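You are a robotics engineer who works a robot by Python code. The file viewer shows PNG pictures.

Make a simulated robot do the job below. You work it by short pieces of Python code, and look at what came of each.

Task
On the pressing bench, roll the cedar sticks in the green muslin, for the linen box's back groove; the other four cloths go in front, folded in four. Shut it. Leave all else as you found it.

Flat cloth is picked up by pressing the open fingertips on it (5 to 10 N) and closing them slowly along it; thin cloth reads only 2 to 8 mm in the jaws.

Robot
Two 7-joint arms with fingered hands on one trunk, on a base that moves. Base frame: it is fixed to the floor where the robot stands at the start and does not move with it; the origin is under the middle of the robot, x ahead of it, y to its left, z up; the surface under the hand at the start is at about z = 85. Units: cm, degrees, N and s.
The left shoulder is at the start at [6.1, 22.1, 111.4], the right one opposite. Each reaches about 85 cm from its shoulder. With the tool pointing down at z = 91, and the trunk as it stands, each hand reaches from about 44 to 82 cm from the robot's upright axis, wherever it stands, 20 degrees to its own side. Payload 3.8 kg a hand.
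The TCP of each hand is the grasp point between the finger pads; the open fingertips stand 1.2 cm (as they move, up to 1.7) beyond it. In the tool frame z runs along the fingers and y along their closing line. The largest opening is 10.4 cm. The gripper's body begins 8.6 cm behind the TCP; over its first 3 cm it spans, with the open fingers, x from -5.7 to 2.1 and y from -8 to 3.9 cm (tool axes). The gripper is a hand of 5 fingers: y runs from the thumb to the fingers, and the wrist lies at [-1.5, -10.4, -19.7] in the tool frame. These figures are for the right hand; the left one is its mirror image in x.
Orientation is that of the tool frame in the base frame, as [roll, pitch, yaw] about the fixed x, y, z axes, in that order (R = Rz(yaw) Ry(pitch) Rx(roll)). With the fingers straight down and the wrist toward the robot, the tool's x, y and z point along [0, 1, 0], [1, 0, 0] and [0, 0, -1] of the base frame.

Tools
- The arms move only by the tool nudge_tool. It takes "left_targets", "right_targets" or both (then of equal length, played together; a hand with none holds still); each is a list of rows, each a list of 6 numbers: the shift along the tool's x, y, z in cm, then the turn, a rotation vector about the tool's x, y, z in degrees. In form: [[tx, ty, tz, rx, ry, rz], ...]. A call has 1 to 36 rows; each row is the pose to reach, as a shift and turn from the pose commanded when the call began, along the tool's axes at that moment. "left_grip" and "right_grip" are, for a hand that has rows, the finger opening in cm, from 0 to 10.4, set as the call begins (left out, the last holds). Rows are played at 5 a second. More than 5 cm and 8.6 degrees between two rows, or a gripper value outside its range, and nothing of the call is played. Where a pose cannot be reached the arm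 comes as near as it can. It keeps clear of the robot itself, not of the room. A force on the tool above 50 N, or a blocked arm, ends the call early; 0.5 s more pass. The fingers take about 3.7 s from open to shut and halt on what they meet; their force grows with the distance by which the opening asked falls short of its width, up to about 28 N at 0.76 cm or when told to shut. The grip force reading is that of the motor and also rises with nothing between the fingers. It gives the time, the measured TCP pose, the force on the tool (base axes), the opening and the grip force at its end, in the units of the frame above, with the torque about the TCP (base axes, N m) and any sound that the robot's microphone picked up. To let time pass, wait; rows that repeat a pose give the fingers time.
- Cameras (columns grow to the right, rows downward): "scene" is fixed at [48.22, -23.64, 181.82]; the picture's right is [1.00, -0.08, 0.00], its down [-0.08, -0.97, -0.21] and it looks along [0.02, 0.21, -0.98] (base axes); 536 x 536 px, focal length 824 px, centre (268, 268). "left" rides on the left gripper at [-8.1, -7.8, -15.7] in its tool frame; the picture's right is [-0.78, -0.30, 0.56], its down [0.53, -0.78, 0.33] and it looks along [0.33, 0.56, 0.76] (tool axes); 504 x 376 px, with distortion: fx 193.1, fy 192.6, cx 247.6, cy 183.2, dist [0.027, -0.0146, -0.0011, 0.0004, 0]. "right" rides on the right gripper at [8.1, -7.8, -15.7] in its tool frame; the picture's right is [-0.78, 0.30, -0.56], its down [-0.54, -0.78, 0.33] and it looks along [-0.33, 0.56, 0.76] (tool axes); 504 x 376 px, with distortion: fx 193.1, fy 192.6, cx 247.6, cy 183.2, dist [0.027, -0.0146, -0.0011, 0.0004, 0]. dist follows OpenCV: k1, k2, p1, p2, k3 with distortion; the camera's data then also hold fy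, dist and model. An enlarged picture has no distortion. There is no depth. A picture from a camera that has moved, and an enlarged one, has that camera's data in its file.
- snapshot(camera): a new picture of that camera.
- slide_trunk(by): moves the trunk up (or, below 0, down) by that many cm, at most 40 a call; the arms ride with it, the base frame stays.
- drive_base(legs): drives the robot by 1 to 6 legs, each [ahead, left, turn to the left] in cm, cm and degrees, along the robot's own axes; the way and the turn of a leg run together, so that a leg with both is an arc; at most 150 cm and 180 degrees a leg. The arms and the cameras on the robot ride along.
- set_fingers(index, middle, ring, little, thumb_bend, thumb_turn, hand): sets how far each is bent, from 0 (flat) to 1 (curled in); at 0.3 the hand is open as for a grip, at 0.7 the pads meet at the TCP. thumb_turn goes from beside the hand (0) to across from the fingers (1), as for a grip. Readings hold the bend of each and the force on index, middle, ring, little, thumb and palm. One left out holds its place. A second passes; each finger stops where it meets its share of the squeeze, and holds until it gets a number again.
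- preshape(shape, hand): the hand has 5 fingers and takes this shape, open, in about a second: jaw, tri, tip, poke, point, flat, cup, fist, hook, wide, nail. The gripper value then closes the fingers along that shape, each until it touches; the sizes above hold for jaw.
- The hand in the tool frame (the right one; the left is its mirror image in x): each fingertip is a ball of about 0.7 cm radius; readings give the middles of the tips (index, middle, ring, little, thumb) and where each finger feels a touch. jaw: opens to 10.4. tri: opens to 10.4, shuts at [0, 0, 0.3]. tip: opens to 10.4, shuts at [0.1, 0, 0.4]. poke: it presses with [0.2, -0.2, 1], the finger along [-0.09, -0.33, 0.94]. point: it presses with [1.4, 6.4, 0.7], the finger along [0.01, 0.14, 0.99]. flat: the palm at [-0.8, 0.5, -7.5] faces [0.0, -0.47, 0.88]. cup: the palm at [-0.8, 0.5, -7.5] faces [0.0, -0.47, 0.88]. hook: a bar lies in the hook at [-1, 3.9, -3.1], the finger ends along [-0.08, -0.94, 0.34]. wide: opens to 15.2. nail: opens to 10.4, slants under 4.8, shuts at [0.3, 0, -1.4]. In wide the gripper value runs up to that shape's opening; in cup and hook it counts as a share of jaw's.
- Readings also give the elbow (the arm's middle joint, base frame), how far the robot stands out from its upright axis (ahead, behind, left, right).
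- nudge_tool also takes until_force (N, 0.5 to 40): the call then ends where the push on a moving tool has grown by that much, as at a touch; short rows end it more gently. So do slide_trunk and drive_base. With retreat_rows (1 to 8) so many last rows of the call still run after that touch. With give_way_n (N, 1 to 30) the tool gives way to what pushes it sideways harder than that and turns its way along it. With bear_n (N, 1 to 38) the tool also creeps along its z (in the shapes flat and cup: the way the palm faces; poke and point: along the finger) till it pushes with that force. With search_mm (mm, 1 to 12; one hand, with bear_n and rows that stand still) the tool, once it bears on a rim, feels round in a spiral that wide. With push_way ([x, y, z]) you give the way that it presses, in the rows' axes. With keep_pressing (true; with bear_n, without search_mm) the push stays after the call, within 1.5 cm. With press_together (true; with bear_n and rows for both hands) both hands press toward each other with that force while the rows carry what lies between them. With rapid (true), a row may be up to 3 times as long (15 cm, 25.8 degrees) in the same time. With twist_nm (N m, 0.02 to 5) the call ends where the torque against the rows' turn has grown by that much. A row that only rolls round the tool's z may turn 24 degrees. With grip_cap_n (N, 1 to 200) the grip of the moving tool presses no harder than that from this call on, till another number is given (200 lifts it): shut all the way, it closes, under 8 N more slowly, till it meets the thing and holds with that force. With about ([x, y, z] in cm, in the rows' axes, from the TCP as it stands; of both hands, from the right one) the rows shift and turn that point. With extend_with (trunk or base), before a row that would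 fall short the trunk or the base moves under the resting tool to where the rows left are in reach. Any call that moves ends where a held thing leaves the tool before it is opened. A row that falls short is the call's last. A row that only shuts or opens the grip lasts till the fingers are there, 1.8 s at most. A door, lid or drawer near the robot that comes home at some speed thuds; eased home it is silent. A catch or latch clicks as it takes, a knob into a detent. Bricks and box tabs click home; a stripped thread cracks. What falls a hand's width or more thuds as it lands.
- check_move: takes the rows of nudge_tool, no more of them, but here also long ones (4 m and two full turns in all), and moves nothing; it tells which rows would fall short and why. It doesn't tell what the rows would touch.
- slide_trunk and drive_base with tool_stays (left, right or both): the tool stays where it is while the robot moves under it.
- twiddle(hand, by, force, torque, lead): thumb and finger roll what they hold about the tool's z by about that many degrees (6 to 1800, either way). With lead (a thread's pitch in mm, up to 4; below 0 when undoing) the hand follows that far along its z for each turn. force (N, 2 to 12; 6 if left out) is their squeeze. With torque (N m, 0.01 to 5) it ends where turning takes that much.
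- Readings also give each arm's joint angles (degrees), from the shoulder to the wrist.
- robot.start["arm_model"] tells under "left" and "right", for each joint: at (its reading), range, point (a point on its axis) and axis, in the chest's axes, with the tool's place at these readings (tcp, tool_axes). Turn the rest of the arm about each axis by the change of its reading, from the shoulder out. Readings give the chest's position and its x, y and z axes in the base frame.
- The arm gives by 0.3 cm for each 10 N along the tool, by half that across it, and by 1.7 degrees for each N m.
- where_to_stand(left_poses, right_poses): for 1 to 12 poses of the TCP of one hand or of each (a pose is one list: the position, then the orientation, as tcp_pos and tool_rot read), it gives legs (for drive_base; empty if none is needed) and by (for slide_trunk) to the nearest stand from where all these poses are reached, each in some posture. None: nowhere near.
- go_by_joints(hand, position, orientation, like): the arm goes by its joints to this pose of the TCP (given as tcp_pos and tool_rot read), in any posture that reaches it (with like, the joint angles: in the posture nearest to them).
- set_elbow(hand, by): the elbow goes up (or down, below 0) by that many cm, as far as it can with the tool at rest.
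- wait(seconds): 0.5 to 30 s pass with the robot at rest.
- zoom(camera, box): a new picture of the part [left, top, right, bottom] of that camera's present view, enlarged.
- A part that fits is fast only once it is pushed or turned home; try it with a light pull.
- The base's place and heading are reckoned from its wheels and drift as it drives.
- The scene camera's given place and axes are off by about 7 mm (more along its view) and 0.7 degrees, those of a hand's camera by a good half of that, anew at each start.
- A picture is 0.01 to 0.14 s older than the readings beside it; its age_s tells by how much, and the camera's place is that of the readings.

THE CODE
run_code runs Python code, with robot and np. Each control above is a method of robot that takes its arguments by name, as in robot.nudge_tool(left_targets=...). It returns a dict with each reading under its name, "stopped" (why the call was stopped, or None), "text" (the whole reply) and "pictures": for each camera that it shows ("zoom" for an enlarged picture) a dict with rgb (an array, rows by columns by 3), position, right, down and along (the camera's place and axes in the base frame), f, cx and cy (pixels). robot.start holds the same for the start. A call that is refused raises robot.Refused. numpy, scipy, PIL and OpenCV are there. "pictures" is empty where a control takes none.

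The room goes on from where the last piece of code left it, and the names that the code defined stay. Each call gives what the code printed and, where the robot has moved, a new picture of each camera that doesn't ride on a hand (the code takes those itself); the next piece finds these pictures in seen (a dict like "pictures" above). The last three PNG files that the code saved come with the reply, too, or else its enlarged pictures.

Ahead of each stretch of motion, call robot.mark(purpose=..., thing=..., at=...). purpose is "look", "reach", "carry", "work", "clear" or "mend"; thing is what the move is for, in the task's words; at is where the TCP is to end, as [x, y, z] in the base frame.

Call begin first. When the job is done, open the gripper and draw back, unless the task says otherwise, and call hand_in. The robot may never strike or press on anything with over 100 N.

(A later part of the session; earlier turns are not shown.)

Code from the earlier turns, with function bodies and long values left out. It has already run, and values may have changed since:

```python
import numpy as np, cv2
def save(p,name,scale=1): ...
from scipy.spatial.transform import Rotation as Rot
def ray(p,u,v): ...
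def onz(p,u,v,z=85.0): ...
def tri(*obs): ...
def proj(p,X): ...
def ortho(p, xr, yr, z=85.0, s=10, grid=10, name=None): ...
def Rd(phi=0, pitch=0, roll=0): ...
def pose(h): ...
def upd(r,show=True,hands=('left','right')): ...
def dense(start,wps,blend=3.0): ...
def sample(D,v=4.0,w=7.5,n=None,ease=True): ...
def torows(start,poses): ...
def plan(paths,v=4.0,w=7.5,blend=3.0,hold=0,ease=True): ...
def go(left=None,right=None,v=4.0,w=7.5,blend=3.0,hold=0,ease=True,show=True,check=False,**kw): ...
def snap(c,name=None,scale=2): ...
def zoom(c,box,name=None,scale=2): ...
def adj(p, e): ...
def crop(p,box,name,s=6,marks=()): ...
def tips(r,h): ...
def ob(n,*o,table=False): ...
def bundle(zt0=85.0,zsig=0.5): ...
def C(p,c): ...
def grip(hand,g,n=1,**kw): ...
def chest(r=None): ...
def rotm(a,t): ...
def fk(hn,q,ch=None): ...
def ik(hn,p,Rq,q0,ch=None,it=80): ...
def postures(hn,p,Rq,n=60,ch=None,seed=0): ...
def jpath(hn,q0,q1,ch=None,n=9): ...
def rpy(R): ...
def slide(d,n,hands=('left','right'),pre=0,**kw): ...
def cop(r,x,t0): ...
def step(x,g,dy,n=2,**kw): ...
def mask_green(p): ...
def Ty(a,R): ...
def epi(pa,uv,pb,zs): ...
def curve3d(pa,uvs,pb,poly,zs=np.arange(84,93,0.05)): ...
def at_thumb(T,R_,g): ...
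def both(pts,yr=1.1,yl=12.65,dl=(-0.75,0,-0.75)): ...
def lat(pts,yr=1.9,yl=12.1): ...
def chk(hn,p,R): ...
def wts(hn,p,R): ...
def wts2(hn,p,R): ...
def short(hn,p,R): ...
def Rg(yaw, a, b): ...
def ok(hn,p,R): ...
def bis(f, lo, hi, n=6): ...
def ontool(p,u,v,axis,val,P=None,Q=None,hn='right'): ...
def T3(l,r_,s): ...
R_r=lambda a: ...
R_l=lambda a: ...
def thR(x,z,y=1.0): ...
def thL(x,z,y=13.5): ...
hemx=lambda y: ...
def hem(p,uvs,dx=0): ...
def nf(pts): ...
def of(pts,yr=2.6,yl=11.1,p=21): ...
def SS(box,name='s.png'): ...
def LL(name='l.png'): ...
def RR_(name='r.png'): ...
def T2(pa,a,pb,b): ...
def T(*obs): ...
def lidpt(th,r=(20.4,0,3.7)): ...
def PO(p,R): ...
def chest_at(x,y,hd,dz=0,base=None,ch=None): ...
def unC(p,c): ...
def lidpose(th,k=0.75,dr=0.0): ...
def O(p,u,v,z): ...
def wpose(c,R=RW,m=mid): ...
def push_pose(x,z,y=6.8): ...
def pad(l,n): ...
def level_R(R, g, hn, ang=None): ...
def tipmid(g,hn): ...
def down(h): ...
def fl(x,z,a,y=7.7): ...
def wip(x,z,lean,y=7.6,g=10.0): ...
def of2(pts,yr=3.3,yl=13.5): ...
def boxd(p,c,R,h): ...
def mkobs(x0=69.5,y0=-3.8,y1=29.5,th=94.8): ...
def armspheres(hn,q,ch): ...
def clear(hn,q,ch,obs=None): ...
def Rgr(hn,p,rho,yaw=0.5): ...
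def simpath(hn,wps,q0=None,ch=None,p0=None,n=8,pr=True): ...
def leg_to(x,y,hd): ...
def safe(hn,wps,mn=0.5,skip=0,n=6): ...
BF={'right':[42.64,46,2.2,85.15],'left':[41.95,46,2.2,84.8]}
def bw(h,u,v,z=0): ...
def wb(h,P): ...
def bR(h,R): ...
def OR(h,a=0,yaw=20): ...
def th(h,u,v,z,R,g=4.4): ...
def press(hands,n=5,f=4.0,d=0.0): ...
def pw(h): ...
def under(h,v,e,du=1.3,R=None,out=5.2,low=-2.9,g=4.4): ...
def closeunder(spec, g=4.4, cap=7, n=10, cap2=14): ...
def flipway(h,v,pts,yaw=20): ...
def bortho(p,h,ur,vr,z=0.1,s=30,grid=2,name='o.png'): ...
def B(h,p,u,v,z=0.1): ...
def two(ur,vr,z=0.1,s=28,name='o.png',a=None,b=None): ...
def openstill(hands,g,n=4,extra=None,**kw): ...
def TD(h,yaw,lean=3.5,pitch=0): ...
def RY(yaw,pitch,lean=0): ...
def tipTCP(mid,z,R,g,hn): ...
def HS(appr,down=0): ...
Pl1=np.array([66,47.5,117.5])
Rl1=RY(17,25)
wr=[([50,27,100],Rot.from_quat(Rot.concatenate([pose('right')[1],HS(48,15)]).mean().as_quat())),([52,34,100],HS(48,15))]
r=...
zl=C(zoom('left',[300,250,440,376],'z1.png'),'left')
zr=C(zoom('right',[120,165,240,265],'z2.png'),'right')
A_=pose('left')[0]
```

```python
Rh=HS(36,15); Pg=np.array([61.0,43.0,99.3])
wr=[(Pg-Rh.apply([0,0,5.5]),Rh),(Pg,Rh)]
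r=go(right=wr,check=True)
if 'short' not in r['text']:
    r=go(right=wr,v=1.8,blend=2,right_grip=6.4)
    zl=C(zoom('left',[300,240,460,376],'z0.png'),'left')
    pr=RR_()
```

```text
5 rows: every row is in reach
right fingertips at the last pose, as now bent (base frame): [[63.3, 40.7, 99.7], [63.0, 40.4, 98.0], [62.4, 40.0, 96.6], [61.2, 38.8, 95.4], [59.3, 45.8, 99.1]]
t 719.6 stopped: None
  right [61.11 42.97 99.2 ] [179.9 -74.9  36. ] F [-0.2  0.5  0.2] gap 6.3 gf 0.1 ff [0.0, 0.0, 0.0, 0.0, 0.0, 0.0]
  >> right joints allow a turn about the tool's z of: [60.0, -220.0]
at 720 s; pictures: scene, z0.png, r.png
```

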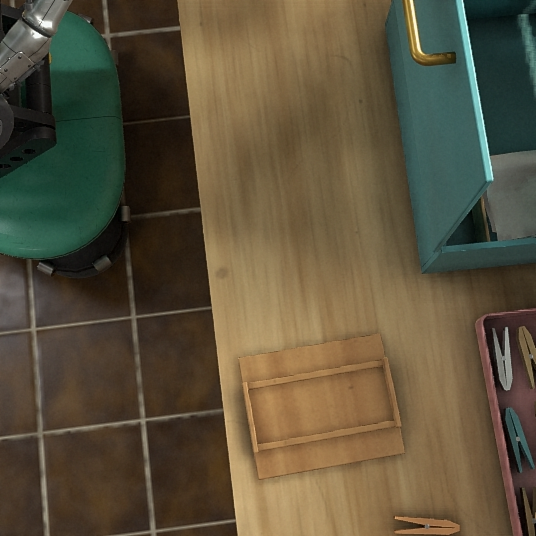

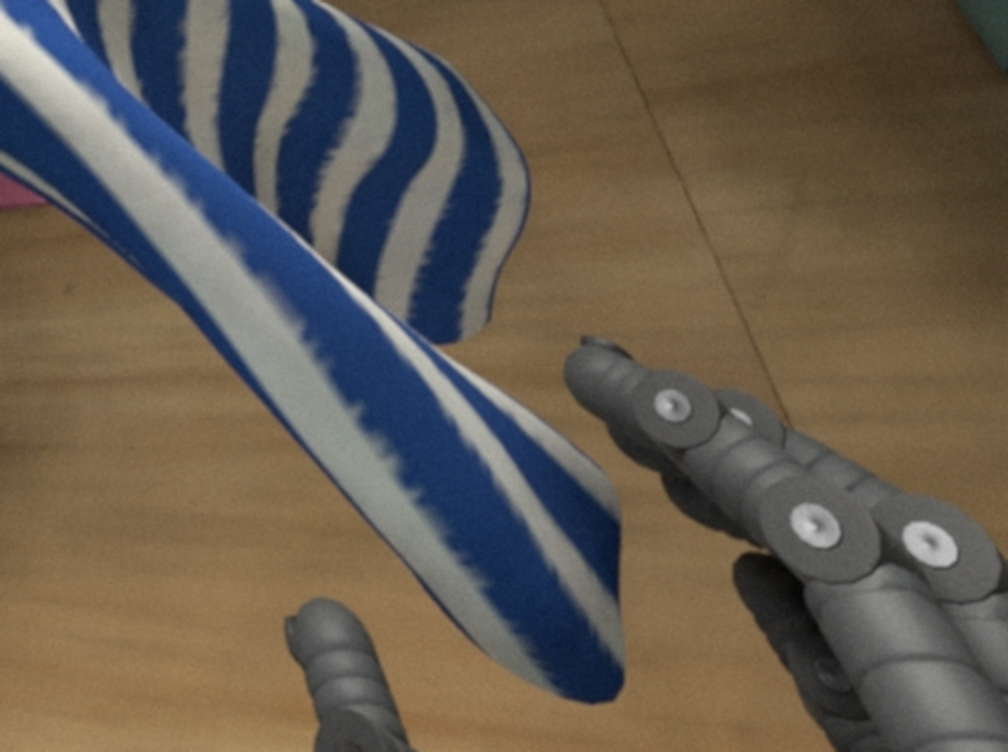

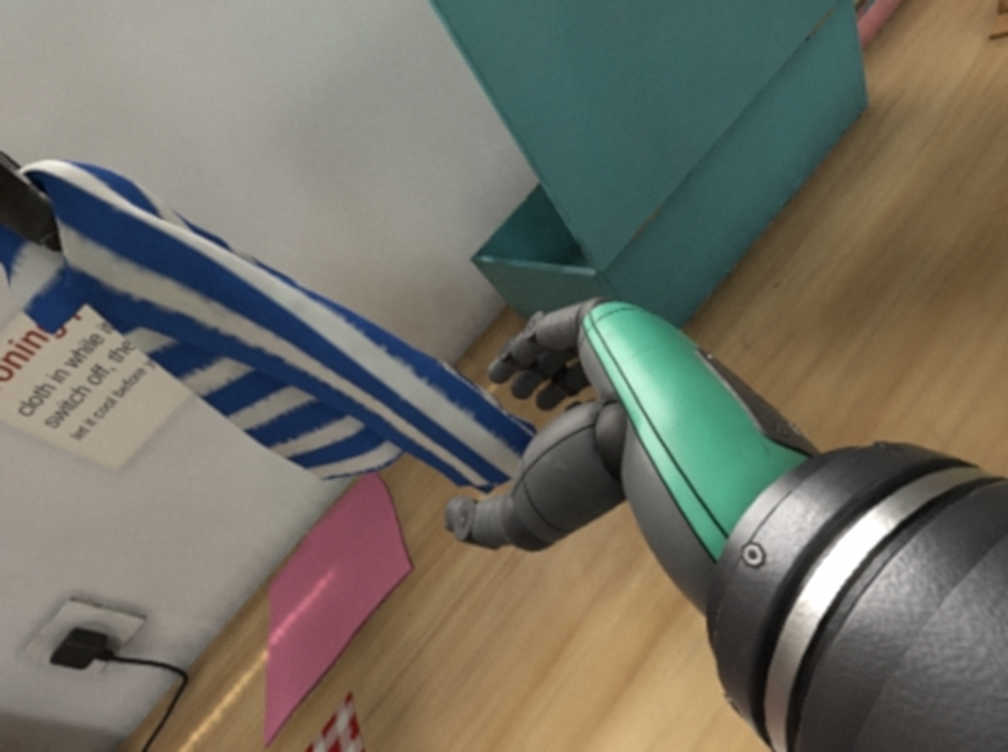

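```python
r=upd(robot.nudge_tool(right_targets=[[0]*6]*12,right_grip=0,grip_cap_n=9),True,('right',))
robot.mark(purpose='work',thing='striped cloth',at=[53,40.5,109])
wl=[([60,55,116],RY(8,18,10)),([53,58.5,109],OR('left',-55))]
wr=[([57,41,102],Rot.from_quat(Rot.concatenate([Rh,OR('right',-55)]).mean().as_quat())),([53,40.5,109],OR('right',-55))]
r=go(left=wl,right=wr,check=True)
if 'short' not in r['text']:
    r=go(left=wl,right=wr,v=2.5,w=6,blend=5)
    print(r['left_joint angles'],r['right_joint angles'])
    pl=LL(); pr=RR_()
```

```text
t 725.0 stopped: None
  right [61.06 42.97 99.21] [-180.   -74.8   35.9] F [-0.2  0.4  0.2] gap 0.0 gf 9.2 ff [0.0, 0.0, 0.1, 0.0, 0.0, 0.0]
  >> right joints allow a turn about the tool's z of: [60.0, -220.0]
13 rows: every row is in reach
left fingertips at the last pose, as now bent (base frame): [[53.3, 58.1, 108.7], [52.4, 61.1, 114.3], [52.4, 62.9, 114.5], [52.4, 64.2, 114.5], [51.9, 58.6, 108.6]]
right fingertips at the last pose, as now bent (base frame): [[53.1, 41.1, 108.8], [53.4, 39.7, 108.3], [53.6, 38.0, 108.3], [58.1, 37.0, 109.5], [51.8, 40.4, 108.5]]
t 728.7 stopped: None
  left [ 53.03  58.52 108.98] [172.2  16.5  80.1] F [ 0.6 -0.6  0.1] gap 0.0 gf 11.9 ff [0.0, 0.0, 0.0, 0.1, 0.0, 0.1]
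  right [ 52.94  40.51 109.02] [172.4 -16.4 104.2] F [0.  0.5 0.1] gap 0.0 gf 9.2 ff [0.1, 0.0, 0.1, 0.1, 0.0, 0.1]
  >> left joints allow a turn about the tool's z of: [200.0, -140.0]
  >> right joints allow a turn about the tool's z of: [130.0, -200.0]
[67.0, 53.4, -44.9, 118.9, 62.8, -74.5, 50.0] [62.2, 38.2, -39.7, 119.2, 51.3, -85.8, 52.5]
at 729 s; pictures: scene, l.png, r.png
```

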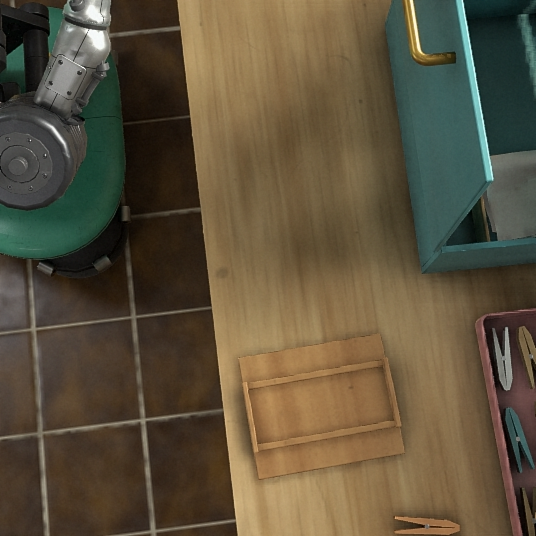

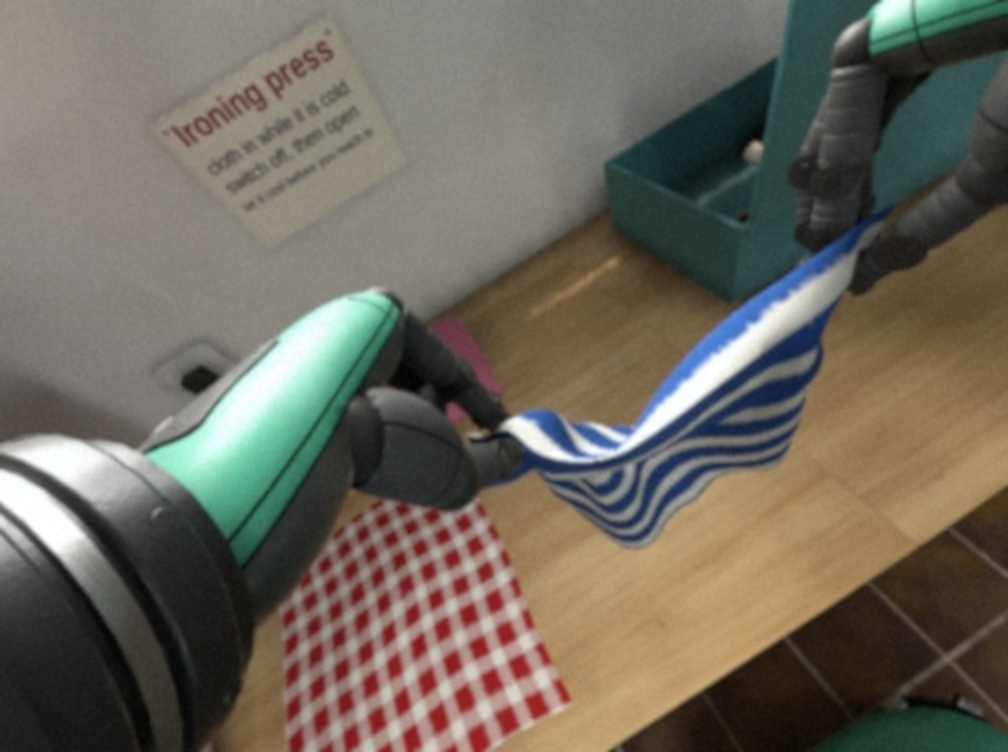

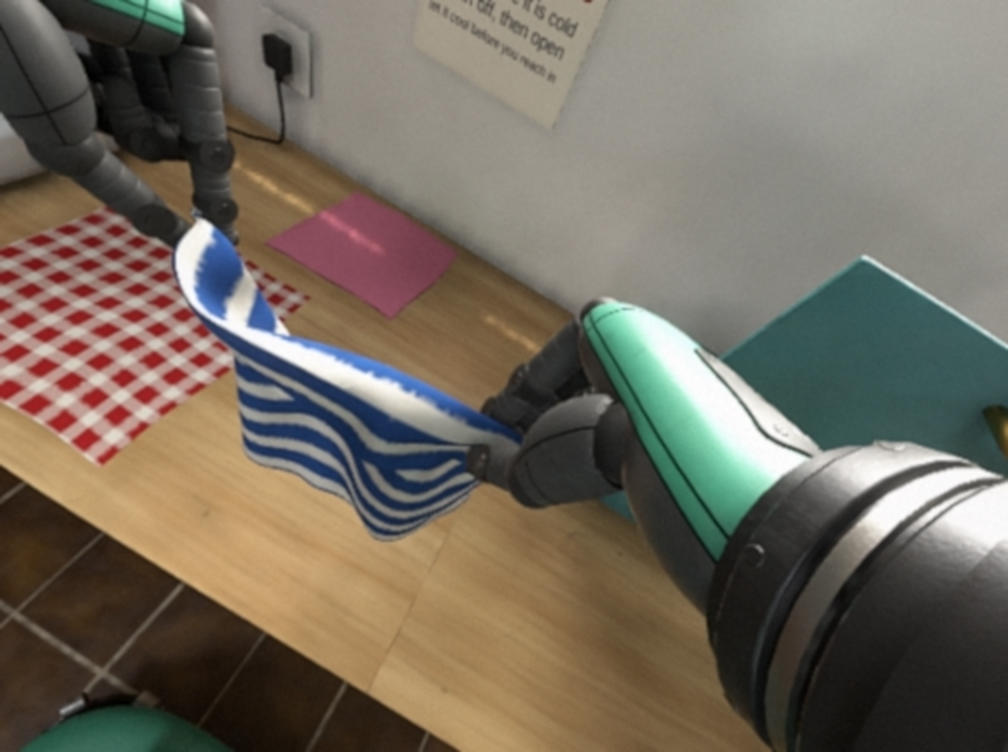

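```python
print('edge R',B('right',pr,3,467,0),B('right',pr,370,690,0),'edge L',B('left',pl,600,745,0),B('left',pl,918,545,0),'ging corner',B('left',pl,568,706),B('right',pr,100,465))
for hh in ('left','right'): print(hh,wb(hh,pose(hh)[0]))
vl,vr=12.9,-6.4
pts=[(5,22,-52),(5,19,-55),(10,15.5,-62),(16,9.5,-72),(22,4.5,-82)]
wl=[(bw('left',u,vl,z),OR('left',a)) for u,z,a in pts]; wr=[(bw('right',u-0.5,vr,z-1.0*min(1,z/12)),OR('right',a)) for u,z,a in pts]
r=go(left=wl,right=wr,check=True)
if 'short' not in r['text'] and safe('right',wr,1.5):
    r=go(left=wl,right=wr,v=2.4,w=6,blend=3)
    pl=LL(); pr=RR_()
```

```text
edge R [-0.5  24.48  0.  ] [ 0.34 -9.34  0.  ] edge L [-0.39 18.56  0.  ] [-0.39 -9.66  0.  ] ging corner [ 2.48 19.58  0.1 ] [ 3.07 19.54  0.1 ]
left [11.75 12.08 24.18]
right [10.63 -5.9  24.12]
10 rows: every row is in reach
left fingertips at the last pose, as now bent (base frame): [[63.3, 59.4, 89.0], [65.1, 62.5, 94.3], [65.1, 64.3, 94.5], [65.1, 65.6, 94.4], [62.1, 60.0, 89.4]]
right fingertips at the last pose, as now bent (base frame): [[63.9, 40.9, 88.8], [63.9, 39.5, 88.2], [64.1, 37.8, 88.1], [68.6, 36.8, 87.2], [62.6, 40.1, 89.0]]
worst (1.4, 'wrist', 'lid') err 0.02
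at 729 s; pictures: scene
```

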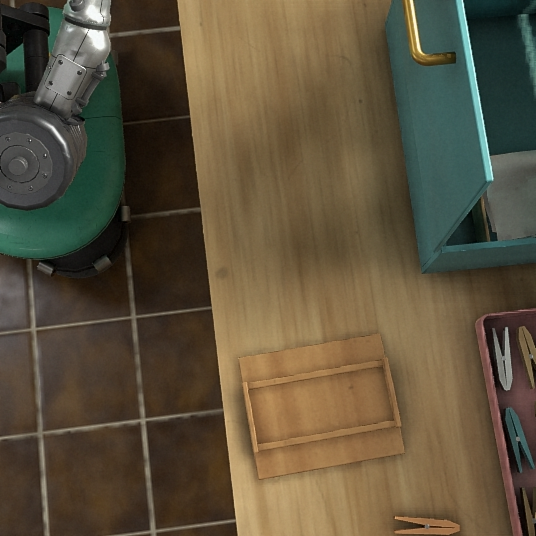

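```python
pts=[(5,22,-52),(5,19,-54),(10,15.5,-59),(16,9.5,-66),(22,4.5,-72)]
wl=[(bw('left',u,vl,z),OR('left',a)) for u,z,a in pts]; wr=[(bw('right',u-0.5,vr,z-1.0*min(1,z/12)),OR('right',a)) for u,z,a in pts]
if safe('right',wr,2):
    robot.mark(purpose='carry',thing='striped cloth',at=list(map(float,wr[-1][0])))
    r=go(left=wl,right=wr,v=2.4,w=6,blend=3)
    pl=LL(); pr=RR_()
```

```text
worst (4.7, 'wrist', 'lid') err 0.02
t 732.7 stopped: None
  left [63.2  59.79 89.32] [-170.2   19.    85.9] F [ 0.1 -0.2  0.5] gap 0.0 gf 12.2 ff [0.1, 0.0, 0.0, 0.0, 0.0, 0.1]
  right [63.82 40.33 89.01] [-169.8  -18.9   98.2] F [0.2 0.3 0.4] gap 0.0 gf 8.8 ff [0.0, 0.0, 0.0, 0.0, 0.0, 0.0]
  >> left joints allow a turn about the tool's z of: [60.0, -90.0]
  >> right joints allow a turn about the tool's z of: [80.0, -70.0]
at 733 s; pictures: scene, l.png, r.png
```

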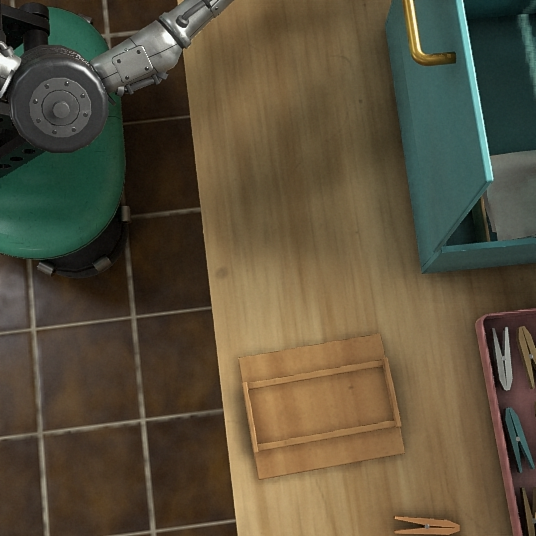

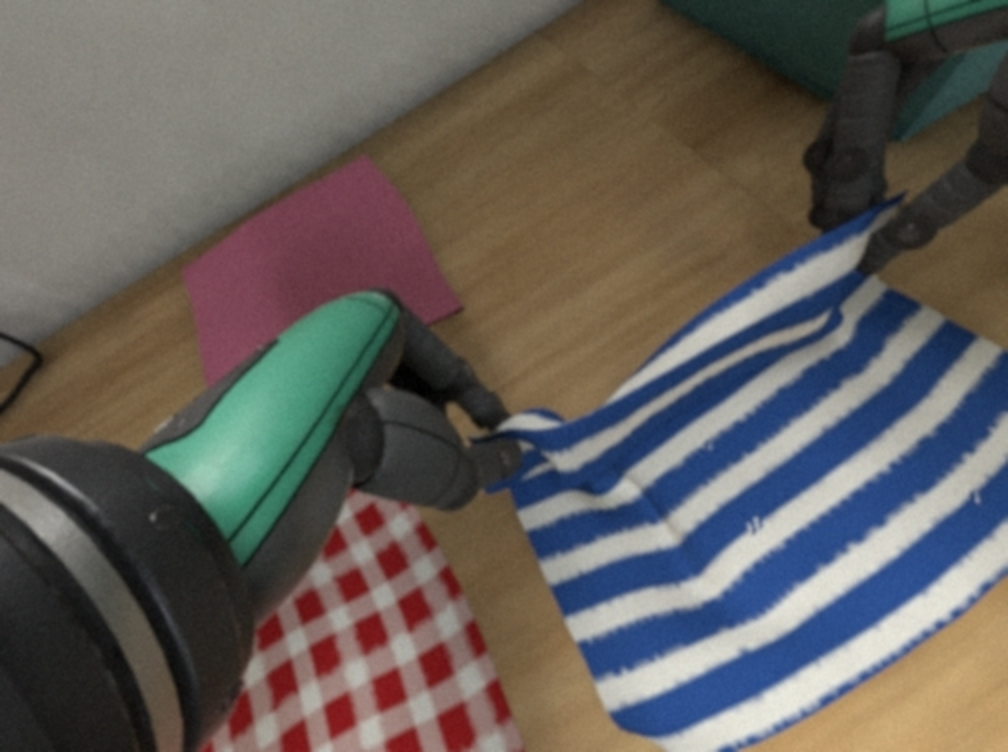

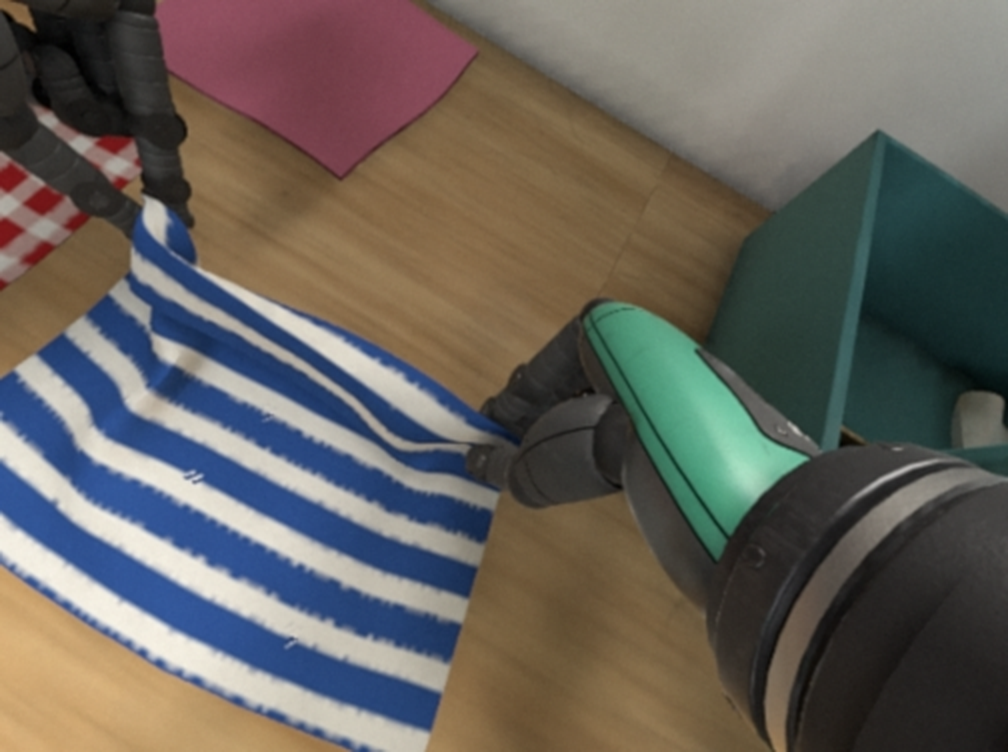

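```python
wl=[(bw('left',24.0,vl+0.3,2.6),OR('left',-70))]; wr=[(bw('right',22.8,vr,3.0),OR('right',-68))]
r=go(left=wl,right=wr,v=1.5)
robot.mark(purpose='clear',thing='striped cloth',at=list(map(float,bw('right',22,vr,7))))
r=slide([-0.8,0,3.6],8,left_grip=6.5,right_grip=6.5)
pl=LL(); pr=RR_(); two((2,34),(-16,22),s=18)
```

```text
t 733.8 stopped: None
  left [65.27 60.14 87.36] [-172.1   18.5   85.1] F [ 0.2 -0.3  0.2] gap 0.0 gf 12.2 ff [0.0, 0.0, 0.0, 0.0, 0.1, 0.0]
  right [65.16 40.47 87.87] [-174.4  -18.5  100. ] F [0.3 0.5 0.4] gap 0.0 gf 8.9 ff [0.0, 0.0, 0.1, 0.0, 0.0, 0.0]
  >> left joints allow a turn about the tool's z of: [50.0, -80.0]
  >> right joints allow a turn about the tool's z of: [80.0, -60.0]
t 736.2 stopped: None
  left [64.43 60.22 90.98] [-172.1   18.5   85.1] F [ 0.3 -0.4  0.1] gap 6.55 gf 0.1 ff [0.0, 0.1, 0.1, 0.0, 0.0, 0.1]
  right [64.39 40.48 91.44] [-174.5  -18.5  100.1] F [0.3 0.3 0. ] gap 6.44 gf 0.0 ff [0.0, 0.0, 0.1, 0.0, 0.0, 0.1]
  >> left joints allow a turn about the tool's z of: [60.0, -90.0]
  >> right joints allow a turn about the tool's z of: [90.0, -70.0]
   torque left [0.04, 0.05, 0.01] None
   torque right [-0.07, 0.02, 0.0] None
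at 736 s; pictures: scene, l.png, r.png, o.png
```

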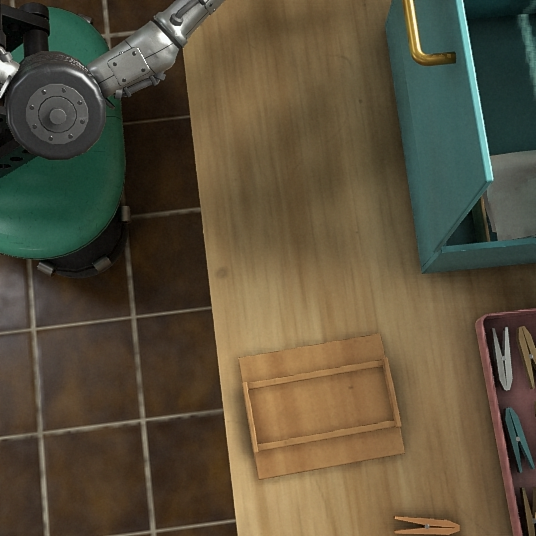

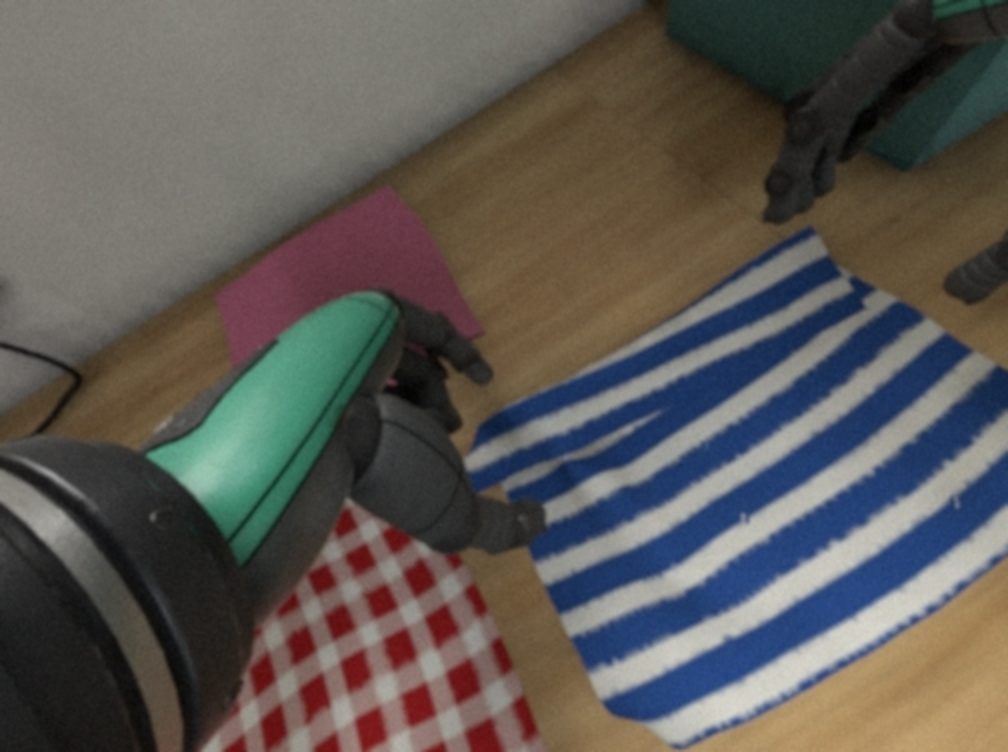

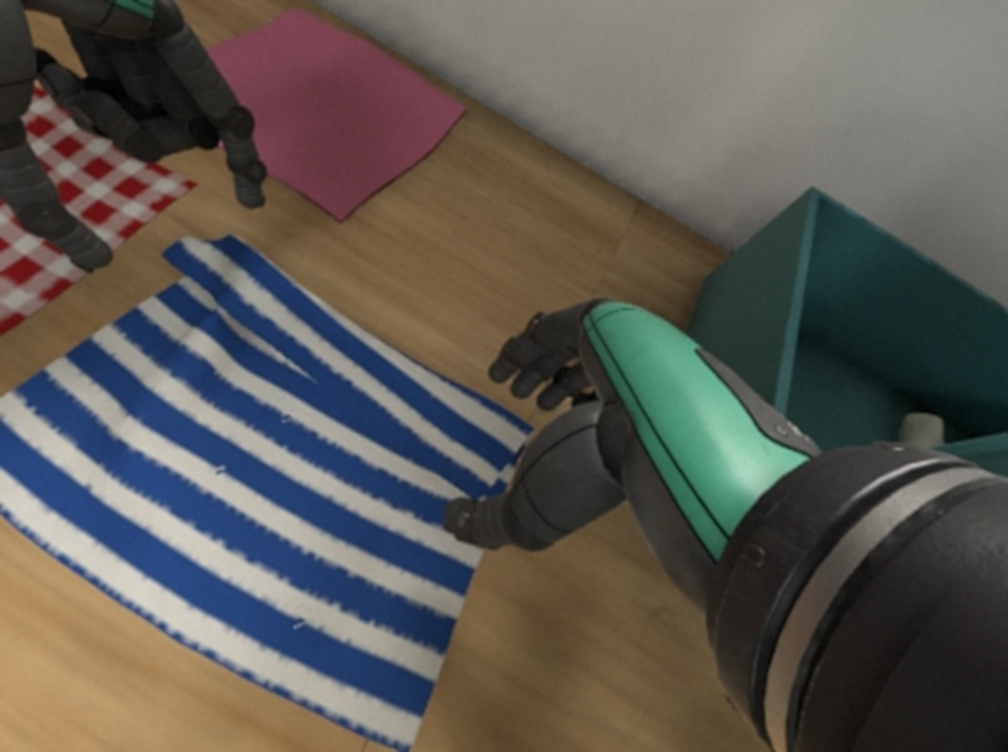

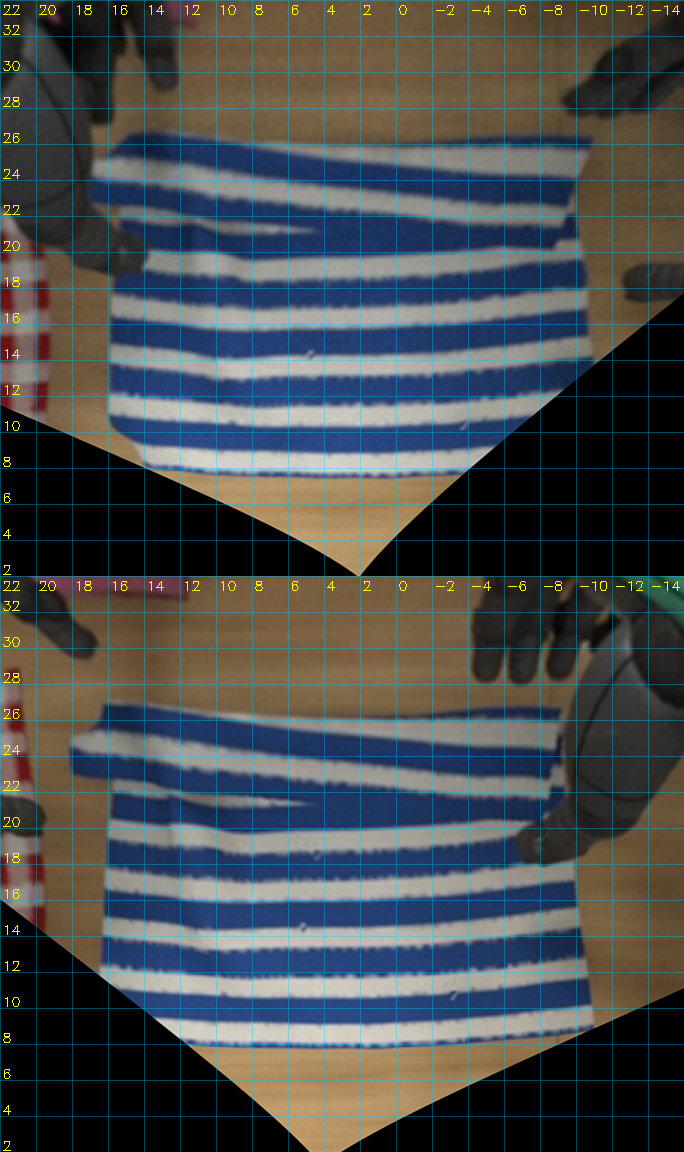

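```python
BF['left'][0]-=0.15
upd(robot.preshape(shape='jaw',hand='left'),False)
def dragout(spec,overhang=3.1,back=5.3,f=5,pre=None):
    # spec: hand->(hem u, v start, v end)
    W={}
    for hh,(uh,v0,v1) in spec.items():
        W[hh]=(pre[hh] if pre else [])+[th(hh,uh+back,v0,3.2,OR(hh,-30)),th(hh,uh+back,v0,1.25 if hh=='left' else 1.15,OR(hh,-27))]
    hs=tuple(spec); kw={hh+'_grip':4.4 for hh in hs}
    r=go(**W,check=True)
    if 'short' in r['text']: return None
    go(**W,v=2.6,blend=1.5,**kw)
    a={hh+'_targets':[[0]*6]*4 for hh in hs}; r=upd(robot.nudge_tool(**a,bear_n=f,push_way=pw(hs[0])),True,hs)
    for hh in hs: print(hh,wb(hh,tips(r,hh)[4]))
    d={hh:bw(hh,-(uh+overhang),v1-v0)-bw(hh,0,0) for hh,(uh,v0,v1) in spec.items()}
    n=int(max(np.linalg.norm(x) for x in d.values())/1.0)+1
    r=slide(d,n,hs,bear_n=f,push_way=pw(hs[0]))
    for hh in hs: print(hh,wb(hh,tips(r,hh)[4]))
    return r
robot.mark(purpose='work',thing='striped cloth',at=list(map(float,th('right',2.2,-6.5,0.8,OR('right',-27))[0])))
r=dragout({'left':(8.3,12.6,11.6),'right':(8.6,-6.6,-7.6)})
pl=LL(); pr=RR_()
```

```text
7 rows: every row is in reach
left fingertips at the last pose, as now bent (base frame): [[61.6, 57.4, 91.1], [61.8, 58.9, 90.5], [61.8, 60.7, 90.3], [61.2, 62.6, 91.3], [52.2, 59.5, 84.5]]
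right fingertips at the last pose, as now bent (base frame): [[61.6, 41.9, 90.1], [62.1, 40.3, 89.8], [62.6, 38.6, 89.8], [62.7, 36.9, 90.8], [55.4, 39.7, 85.5]]
t 739.2 stopped: None
  left [56.88 58.73 87.99] [144.8   9.   74.4] F [ 0.3 -0.3  0.2] gap 4.45 gf 0.0 ff [0.1, 0.1, 0.0, 0.0, 0.0, 0.0]
  right [58.49 40.4  88.07] [144.5  -9.  110.2] F [-0.4  0.2  1.6] gap 4.4 gf 0.1 ff [0.1, 0.0, 0.2, 0.0, 0.1, 0.1]
  >> left joints allow a turn about the tool's z of: [310.0, -140.0]
  >> right joints allow a turn about the tool's z of: [90.0, -320.0]
t 740.5 stopped: None
  left [56.82 58.68 87.56] [144.9   9.   74.5] F [-0.4 -0.3  4. ] gap 4.4 gf 0.0 ff [0.1, 0.0, 0.0, 0.1, 0.0, 0.1]
  right [58.4  40.4  87.97] [144.5  -9.  110.2] F [0.5 0.6 3.7] gap 4.34 gf 0.1 ff [0.0, 0.0, 0.0, 0.0, 0.1, 0.0]
  >> left joints allow a turn about the tool's z of: [310.0, -130.0]
  >> right joints allow a turn about the tool's z of: [90.0, -320.0]
left [13.59 12.48  0.94]
right [14.01 -6.58  1.24]
t 743.4 stopped: None
  left [45.57 57.35 87.87] [144.7   9.1  74.2] F [ 1.5 -0.4  4.6] gap 4.45 gf 0.0 ff [0.0, 0.0, 0.0, 0.0, 0.0, 0.0]
  right [46.78 39.   88.07] [144.4  -8.9 110.1] F [0.6 0.  5.4] gap 4.56 gf 0.0 ff [0.0, 0.0, 0.0, 0.0, 0.0, 0.1]
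  >> left joints allow a turn about the tool's z of: [50.0, -90.0]
  >> right joints allow a turn about the tool's z of: [70.0, -50.0]
   torque left [0.04, 0.04, 0.05] None
   torque right [-0.11, 0.14, -0.04] None
left [ 2.19 11.62  1.12]
right [ 2.09 -7.57  1.07]
at 743 s; pictures: scene, l.png, r.png
```

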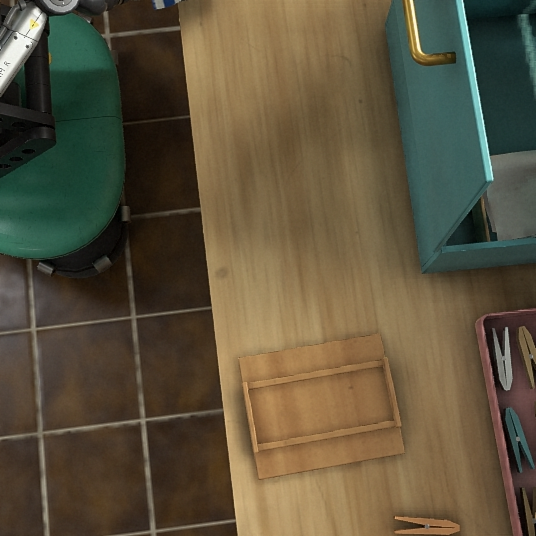

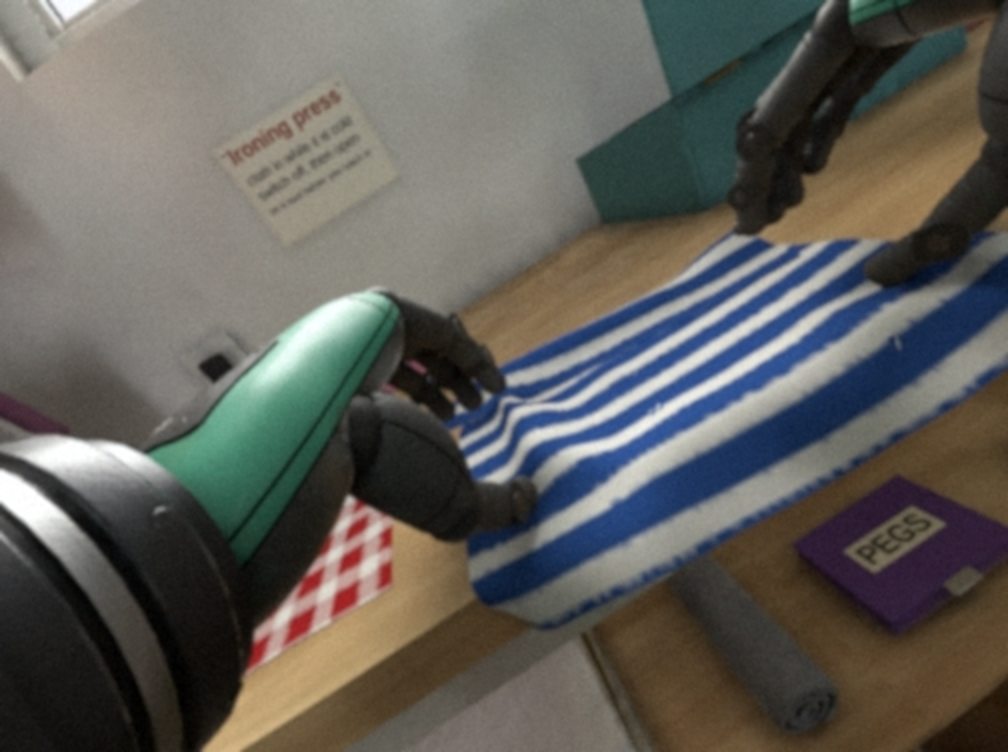

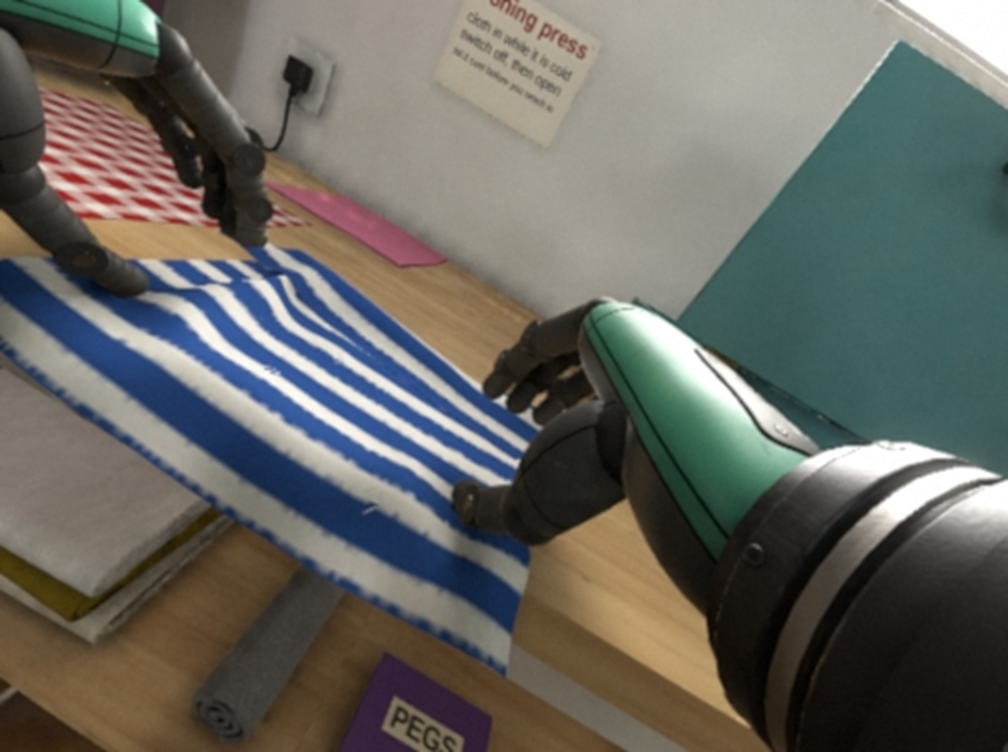

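```python
for z in (-0.7,-1.4,-2.1):
    print(z,'Lc',B('left',pl,543,630,z),'Rc',B('right',pr,505,677,z),'mid L',B('left',pl,800,490,z))
ul=under('left',11.3,0,1.4,out=5.6,low=-3.3); ur=under('right',-7.9,0,1.35,out=5.6,low=-3.3)
wl=[th('left',1.2,11.5,2.5,OR('left',-22))]+ul[:2]
wr=[th('right',1.2,-7.7,2.5,OR('right',-22))]+ur[:2]
robot.mark(purpose='reach',thing='striped cloth',at=list(map(float,ur[-1][0])))
r=go(left=wl+ul[2:],right=wr+ur[2:],check=True)
if 'short' not in r['text']:
    r=go(left=wl,right=wr,v=1.8,blend=1.2)
    pl=LL(); zl=C(zoom('left',[200,150,340,260],'z1.png'),'left'); pr=RR_()
```

```text
-0.7 Lc [-2.5  13.09 -0.7 ] Rc [ -2.6  -11.79  -0.7 ] mid L [-3.04  2.85 -0.7 ]
-1.4 Lc [-1.98 13.27 -1.4 ] Rc [ -2.09 -12.1   -1.4 ] mid L [-2.54  2.49 -1.4 ]
-2.1 Lc [-1.46 13.45 -2.1 ] Rc [ -1.58 -12.42  -2.1 ] mid L [-2.05  2.13 -2.1 ]
8 rows: every row is in reach
left fingertips at the last pose, as now bent (base frame): [[42.4, 55.7, 89.7], [42.9, 57.3, 89.7], [43.1, 59.0, 90.0], [42.6, 60.8, 90.7], [39.7, 57.2, 84.6]]
right fingertips at the last pose, as now bent (base frame): [[43.6, 39.7, 89.9], [44.2, 38.1, 89.9], [44.6, 36.5, 90.0], [44.2, 34.7, 90.8], [41.0, 38.0, 84.7]]
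t 745.8 stopped: None
  left [36.67 56.63 83.97] [119.    0.   72.4] F [ 0.3 -0.3 -0.2] gap 4.48 gf 0.1 ff [0.0, 0.1, 0.0, 0.0, 0.0, 0.1]
  right [37.86 38.36 84.14] [119.1   0.  112.1] F [0.  0.5 0.4] gap 4.48 gf 0.1 ff [0.0, 0.0, 0.0, 0.1, 0.1, 0.0]
  >> left joints allow a turn about the tool's z of: [90.0, -60.0]
  >> right joints allow a turn about the tool's z of: [50.0, -270.0]
at 746 s; pictures: scene, l.png, z1.png, r.png
```

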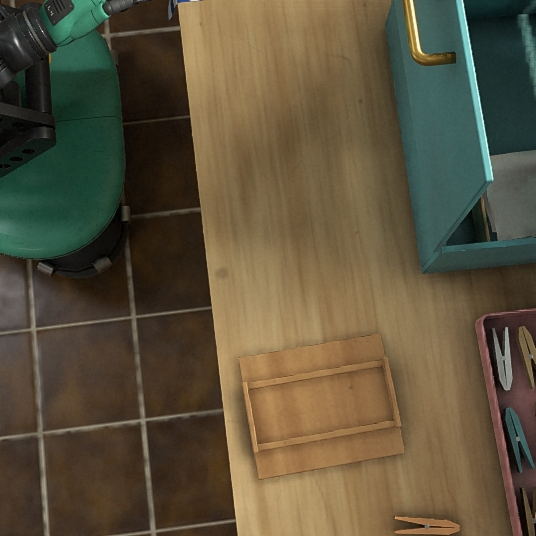

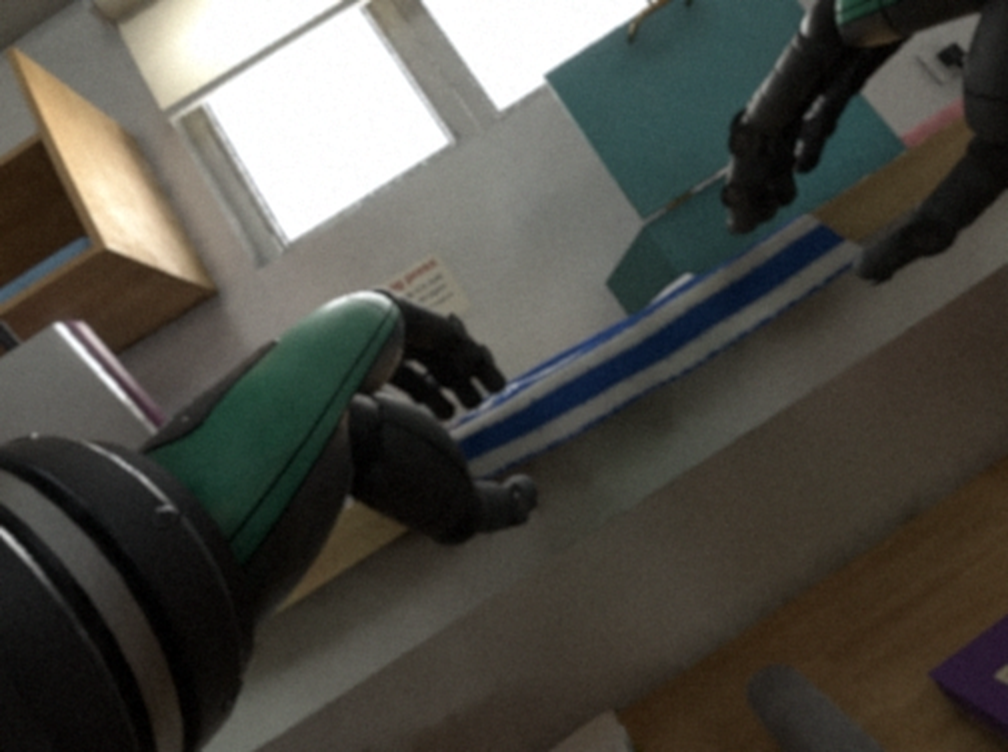

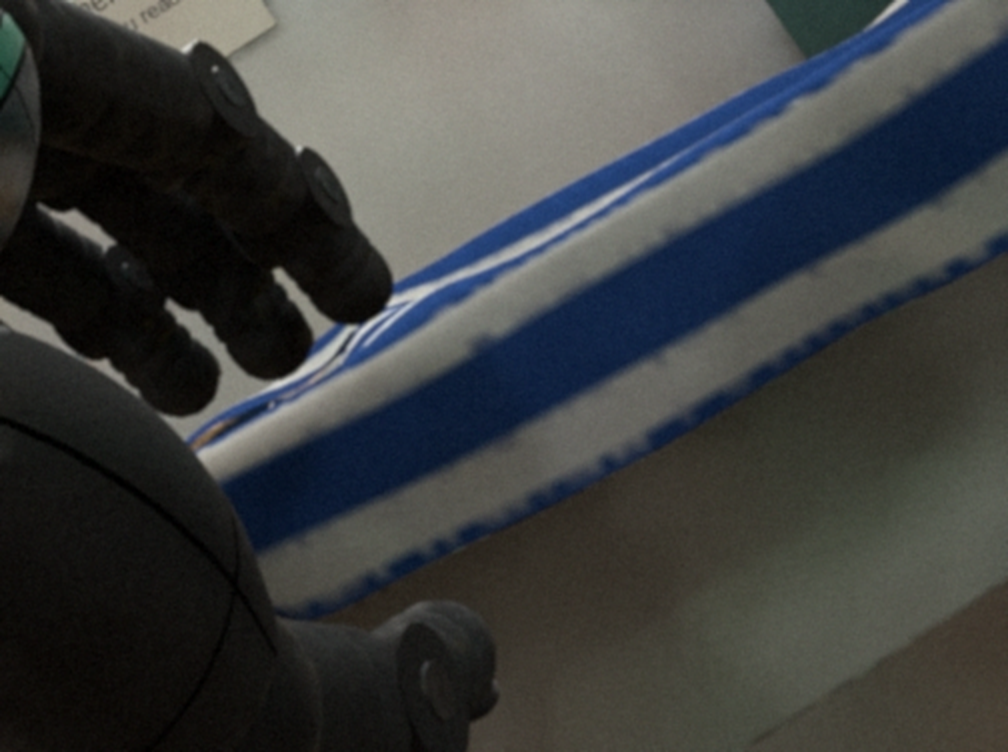

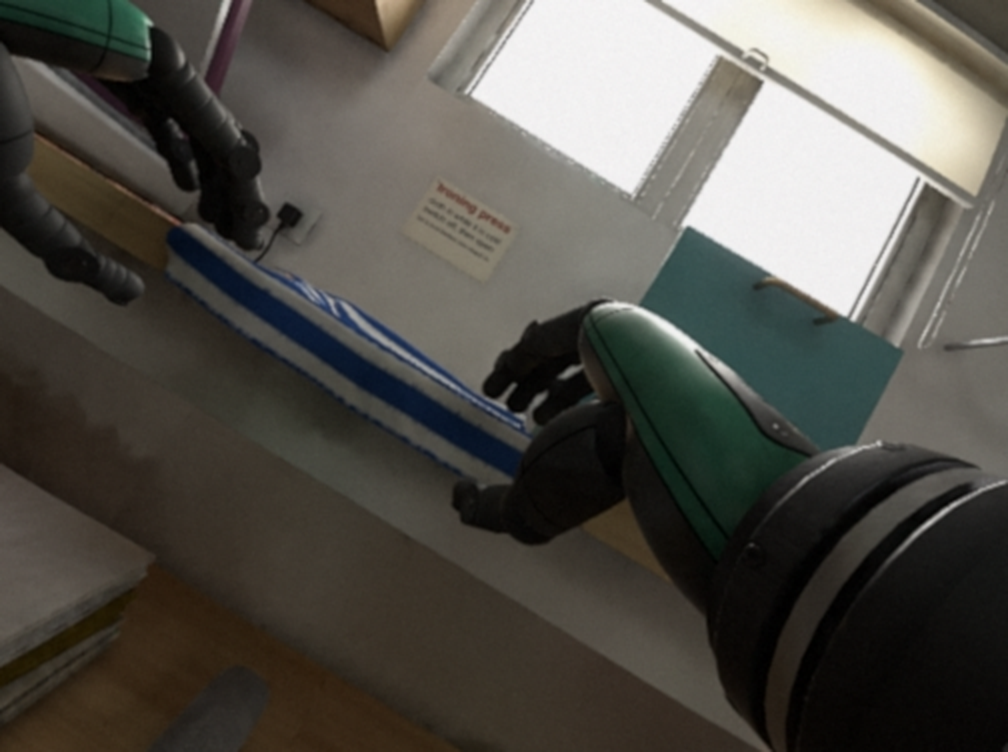

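```python
def onu(hh,p,u2,v2,u):
    o,d=ray(p,u2/2,v2/2); a=np.radians(BF[hh][2]); n=np.array([np.cos(a),np.sin(a),0]); t=(bw(hh,u,0)-o)@n/(d@n); return wb(hh,o+d*t)
print(wb('left',pl['position']),wb('right',pr['position']))
for u in (-1,-2,-3):
    print(u,'L',onu('left',pl,500,472,u),onu('left',pl,680,374,u),'R',onu('right',pr,450,467,u),onu('right',pr,300,372,u),onu('right',pr,168,272,u))
print('face bottom L',onu('left',pl,330,582,0),'R',onu('right',pr,640,560,0))
ps=SS([140,0,220,50],'s.png'); print([wb('right',O(ps,*uv,83)) for uv in ((370,250),(400,100))])
zr=C(zoom('right',[60,95,150,165],'z2.png'),'right')
```

```text
[-23.86   9.24  -0.01] [-23.99  -5.98   0.37]
-1 L [-1.   12.15 -2.78] [-1.    0.35 -3.36] R [-1.   -6.73 -3.52] [-1.    3.57 -3.46] [-1.   13.13 -2.62]
-2 L [-2.   12.02 -2.66] [-2.    0.74 -3.21] R [-2.   -6.7  -3.35] [-2.    3.15 -3.3 ] [-2.   12.3  -2.49]
-3 L [-3.   11.89 -2.54] [-3.    1.13 -3.06] R [-3.   -6.66 -3.18] [-3.    2.73 -3.13] [-3.   11.47 -2.36]
face bottom L [ 0.   24.38 -3.16] R [  0.   -19.46  -2.34]
[array([ -1.71, -12.82,  -1.9 ]), array([ -1.27, -11.24,  -1.9 ])]
at 746 s; pictures: s.png, z2.png
```

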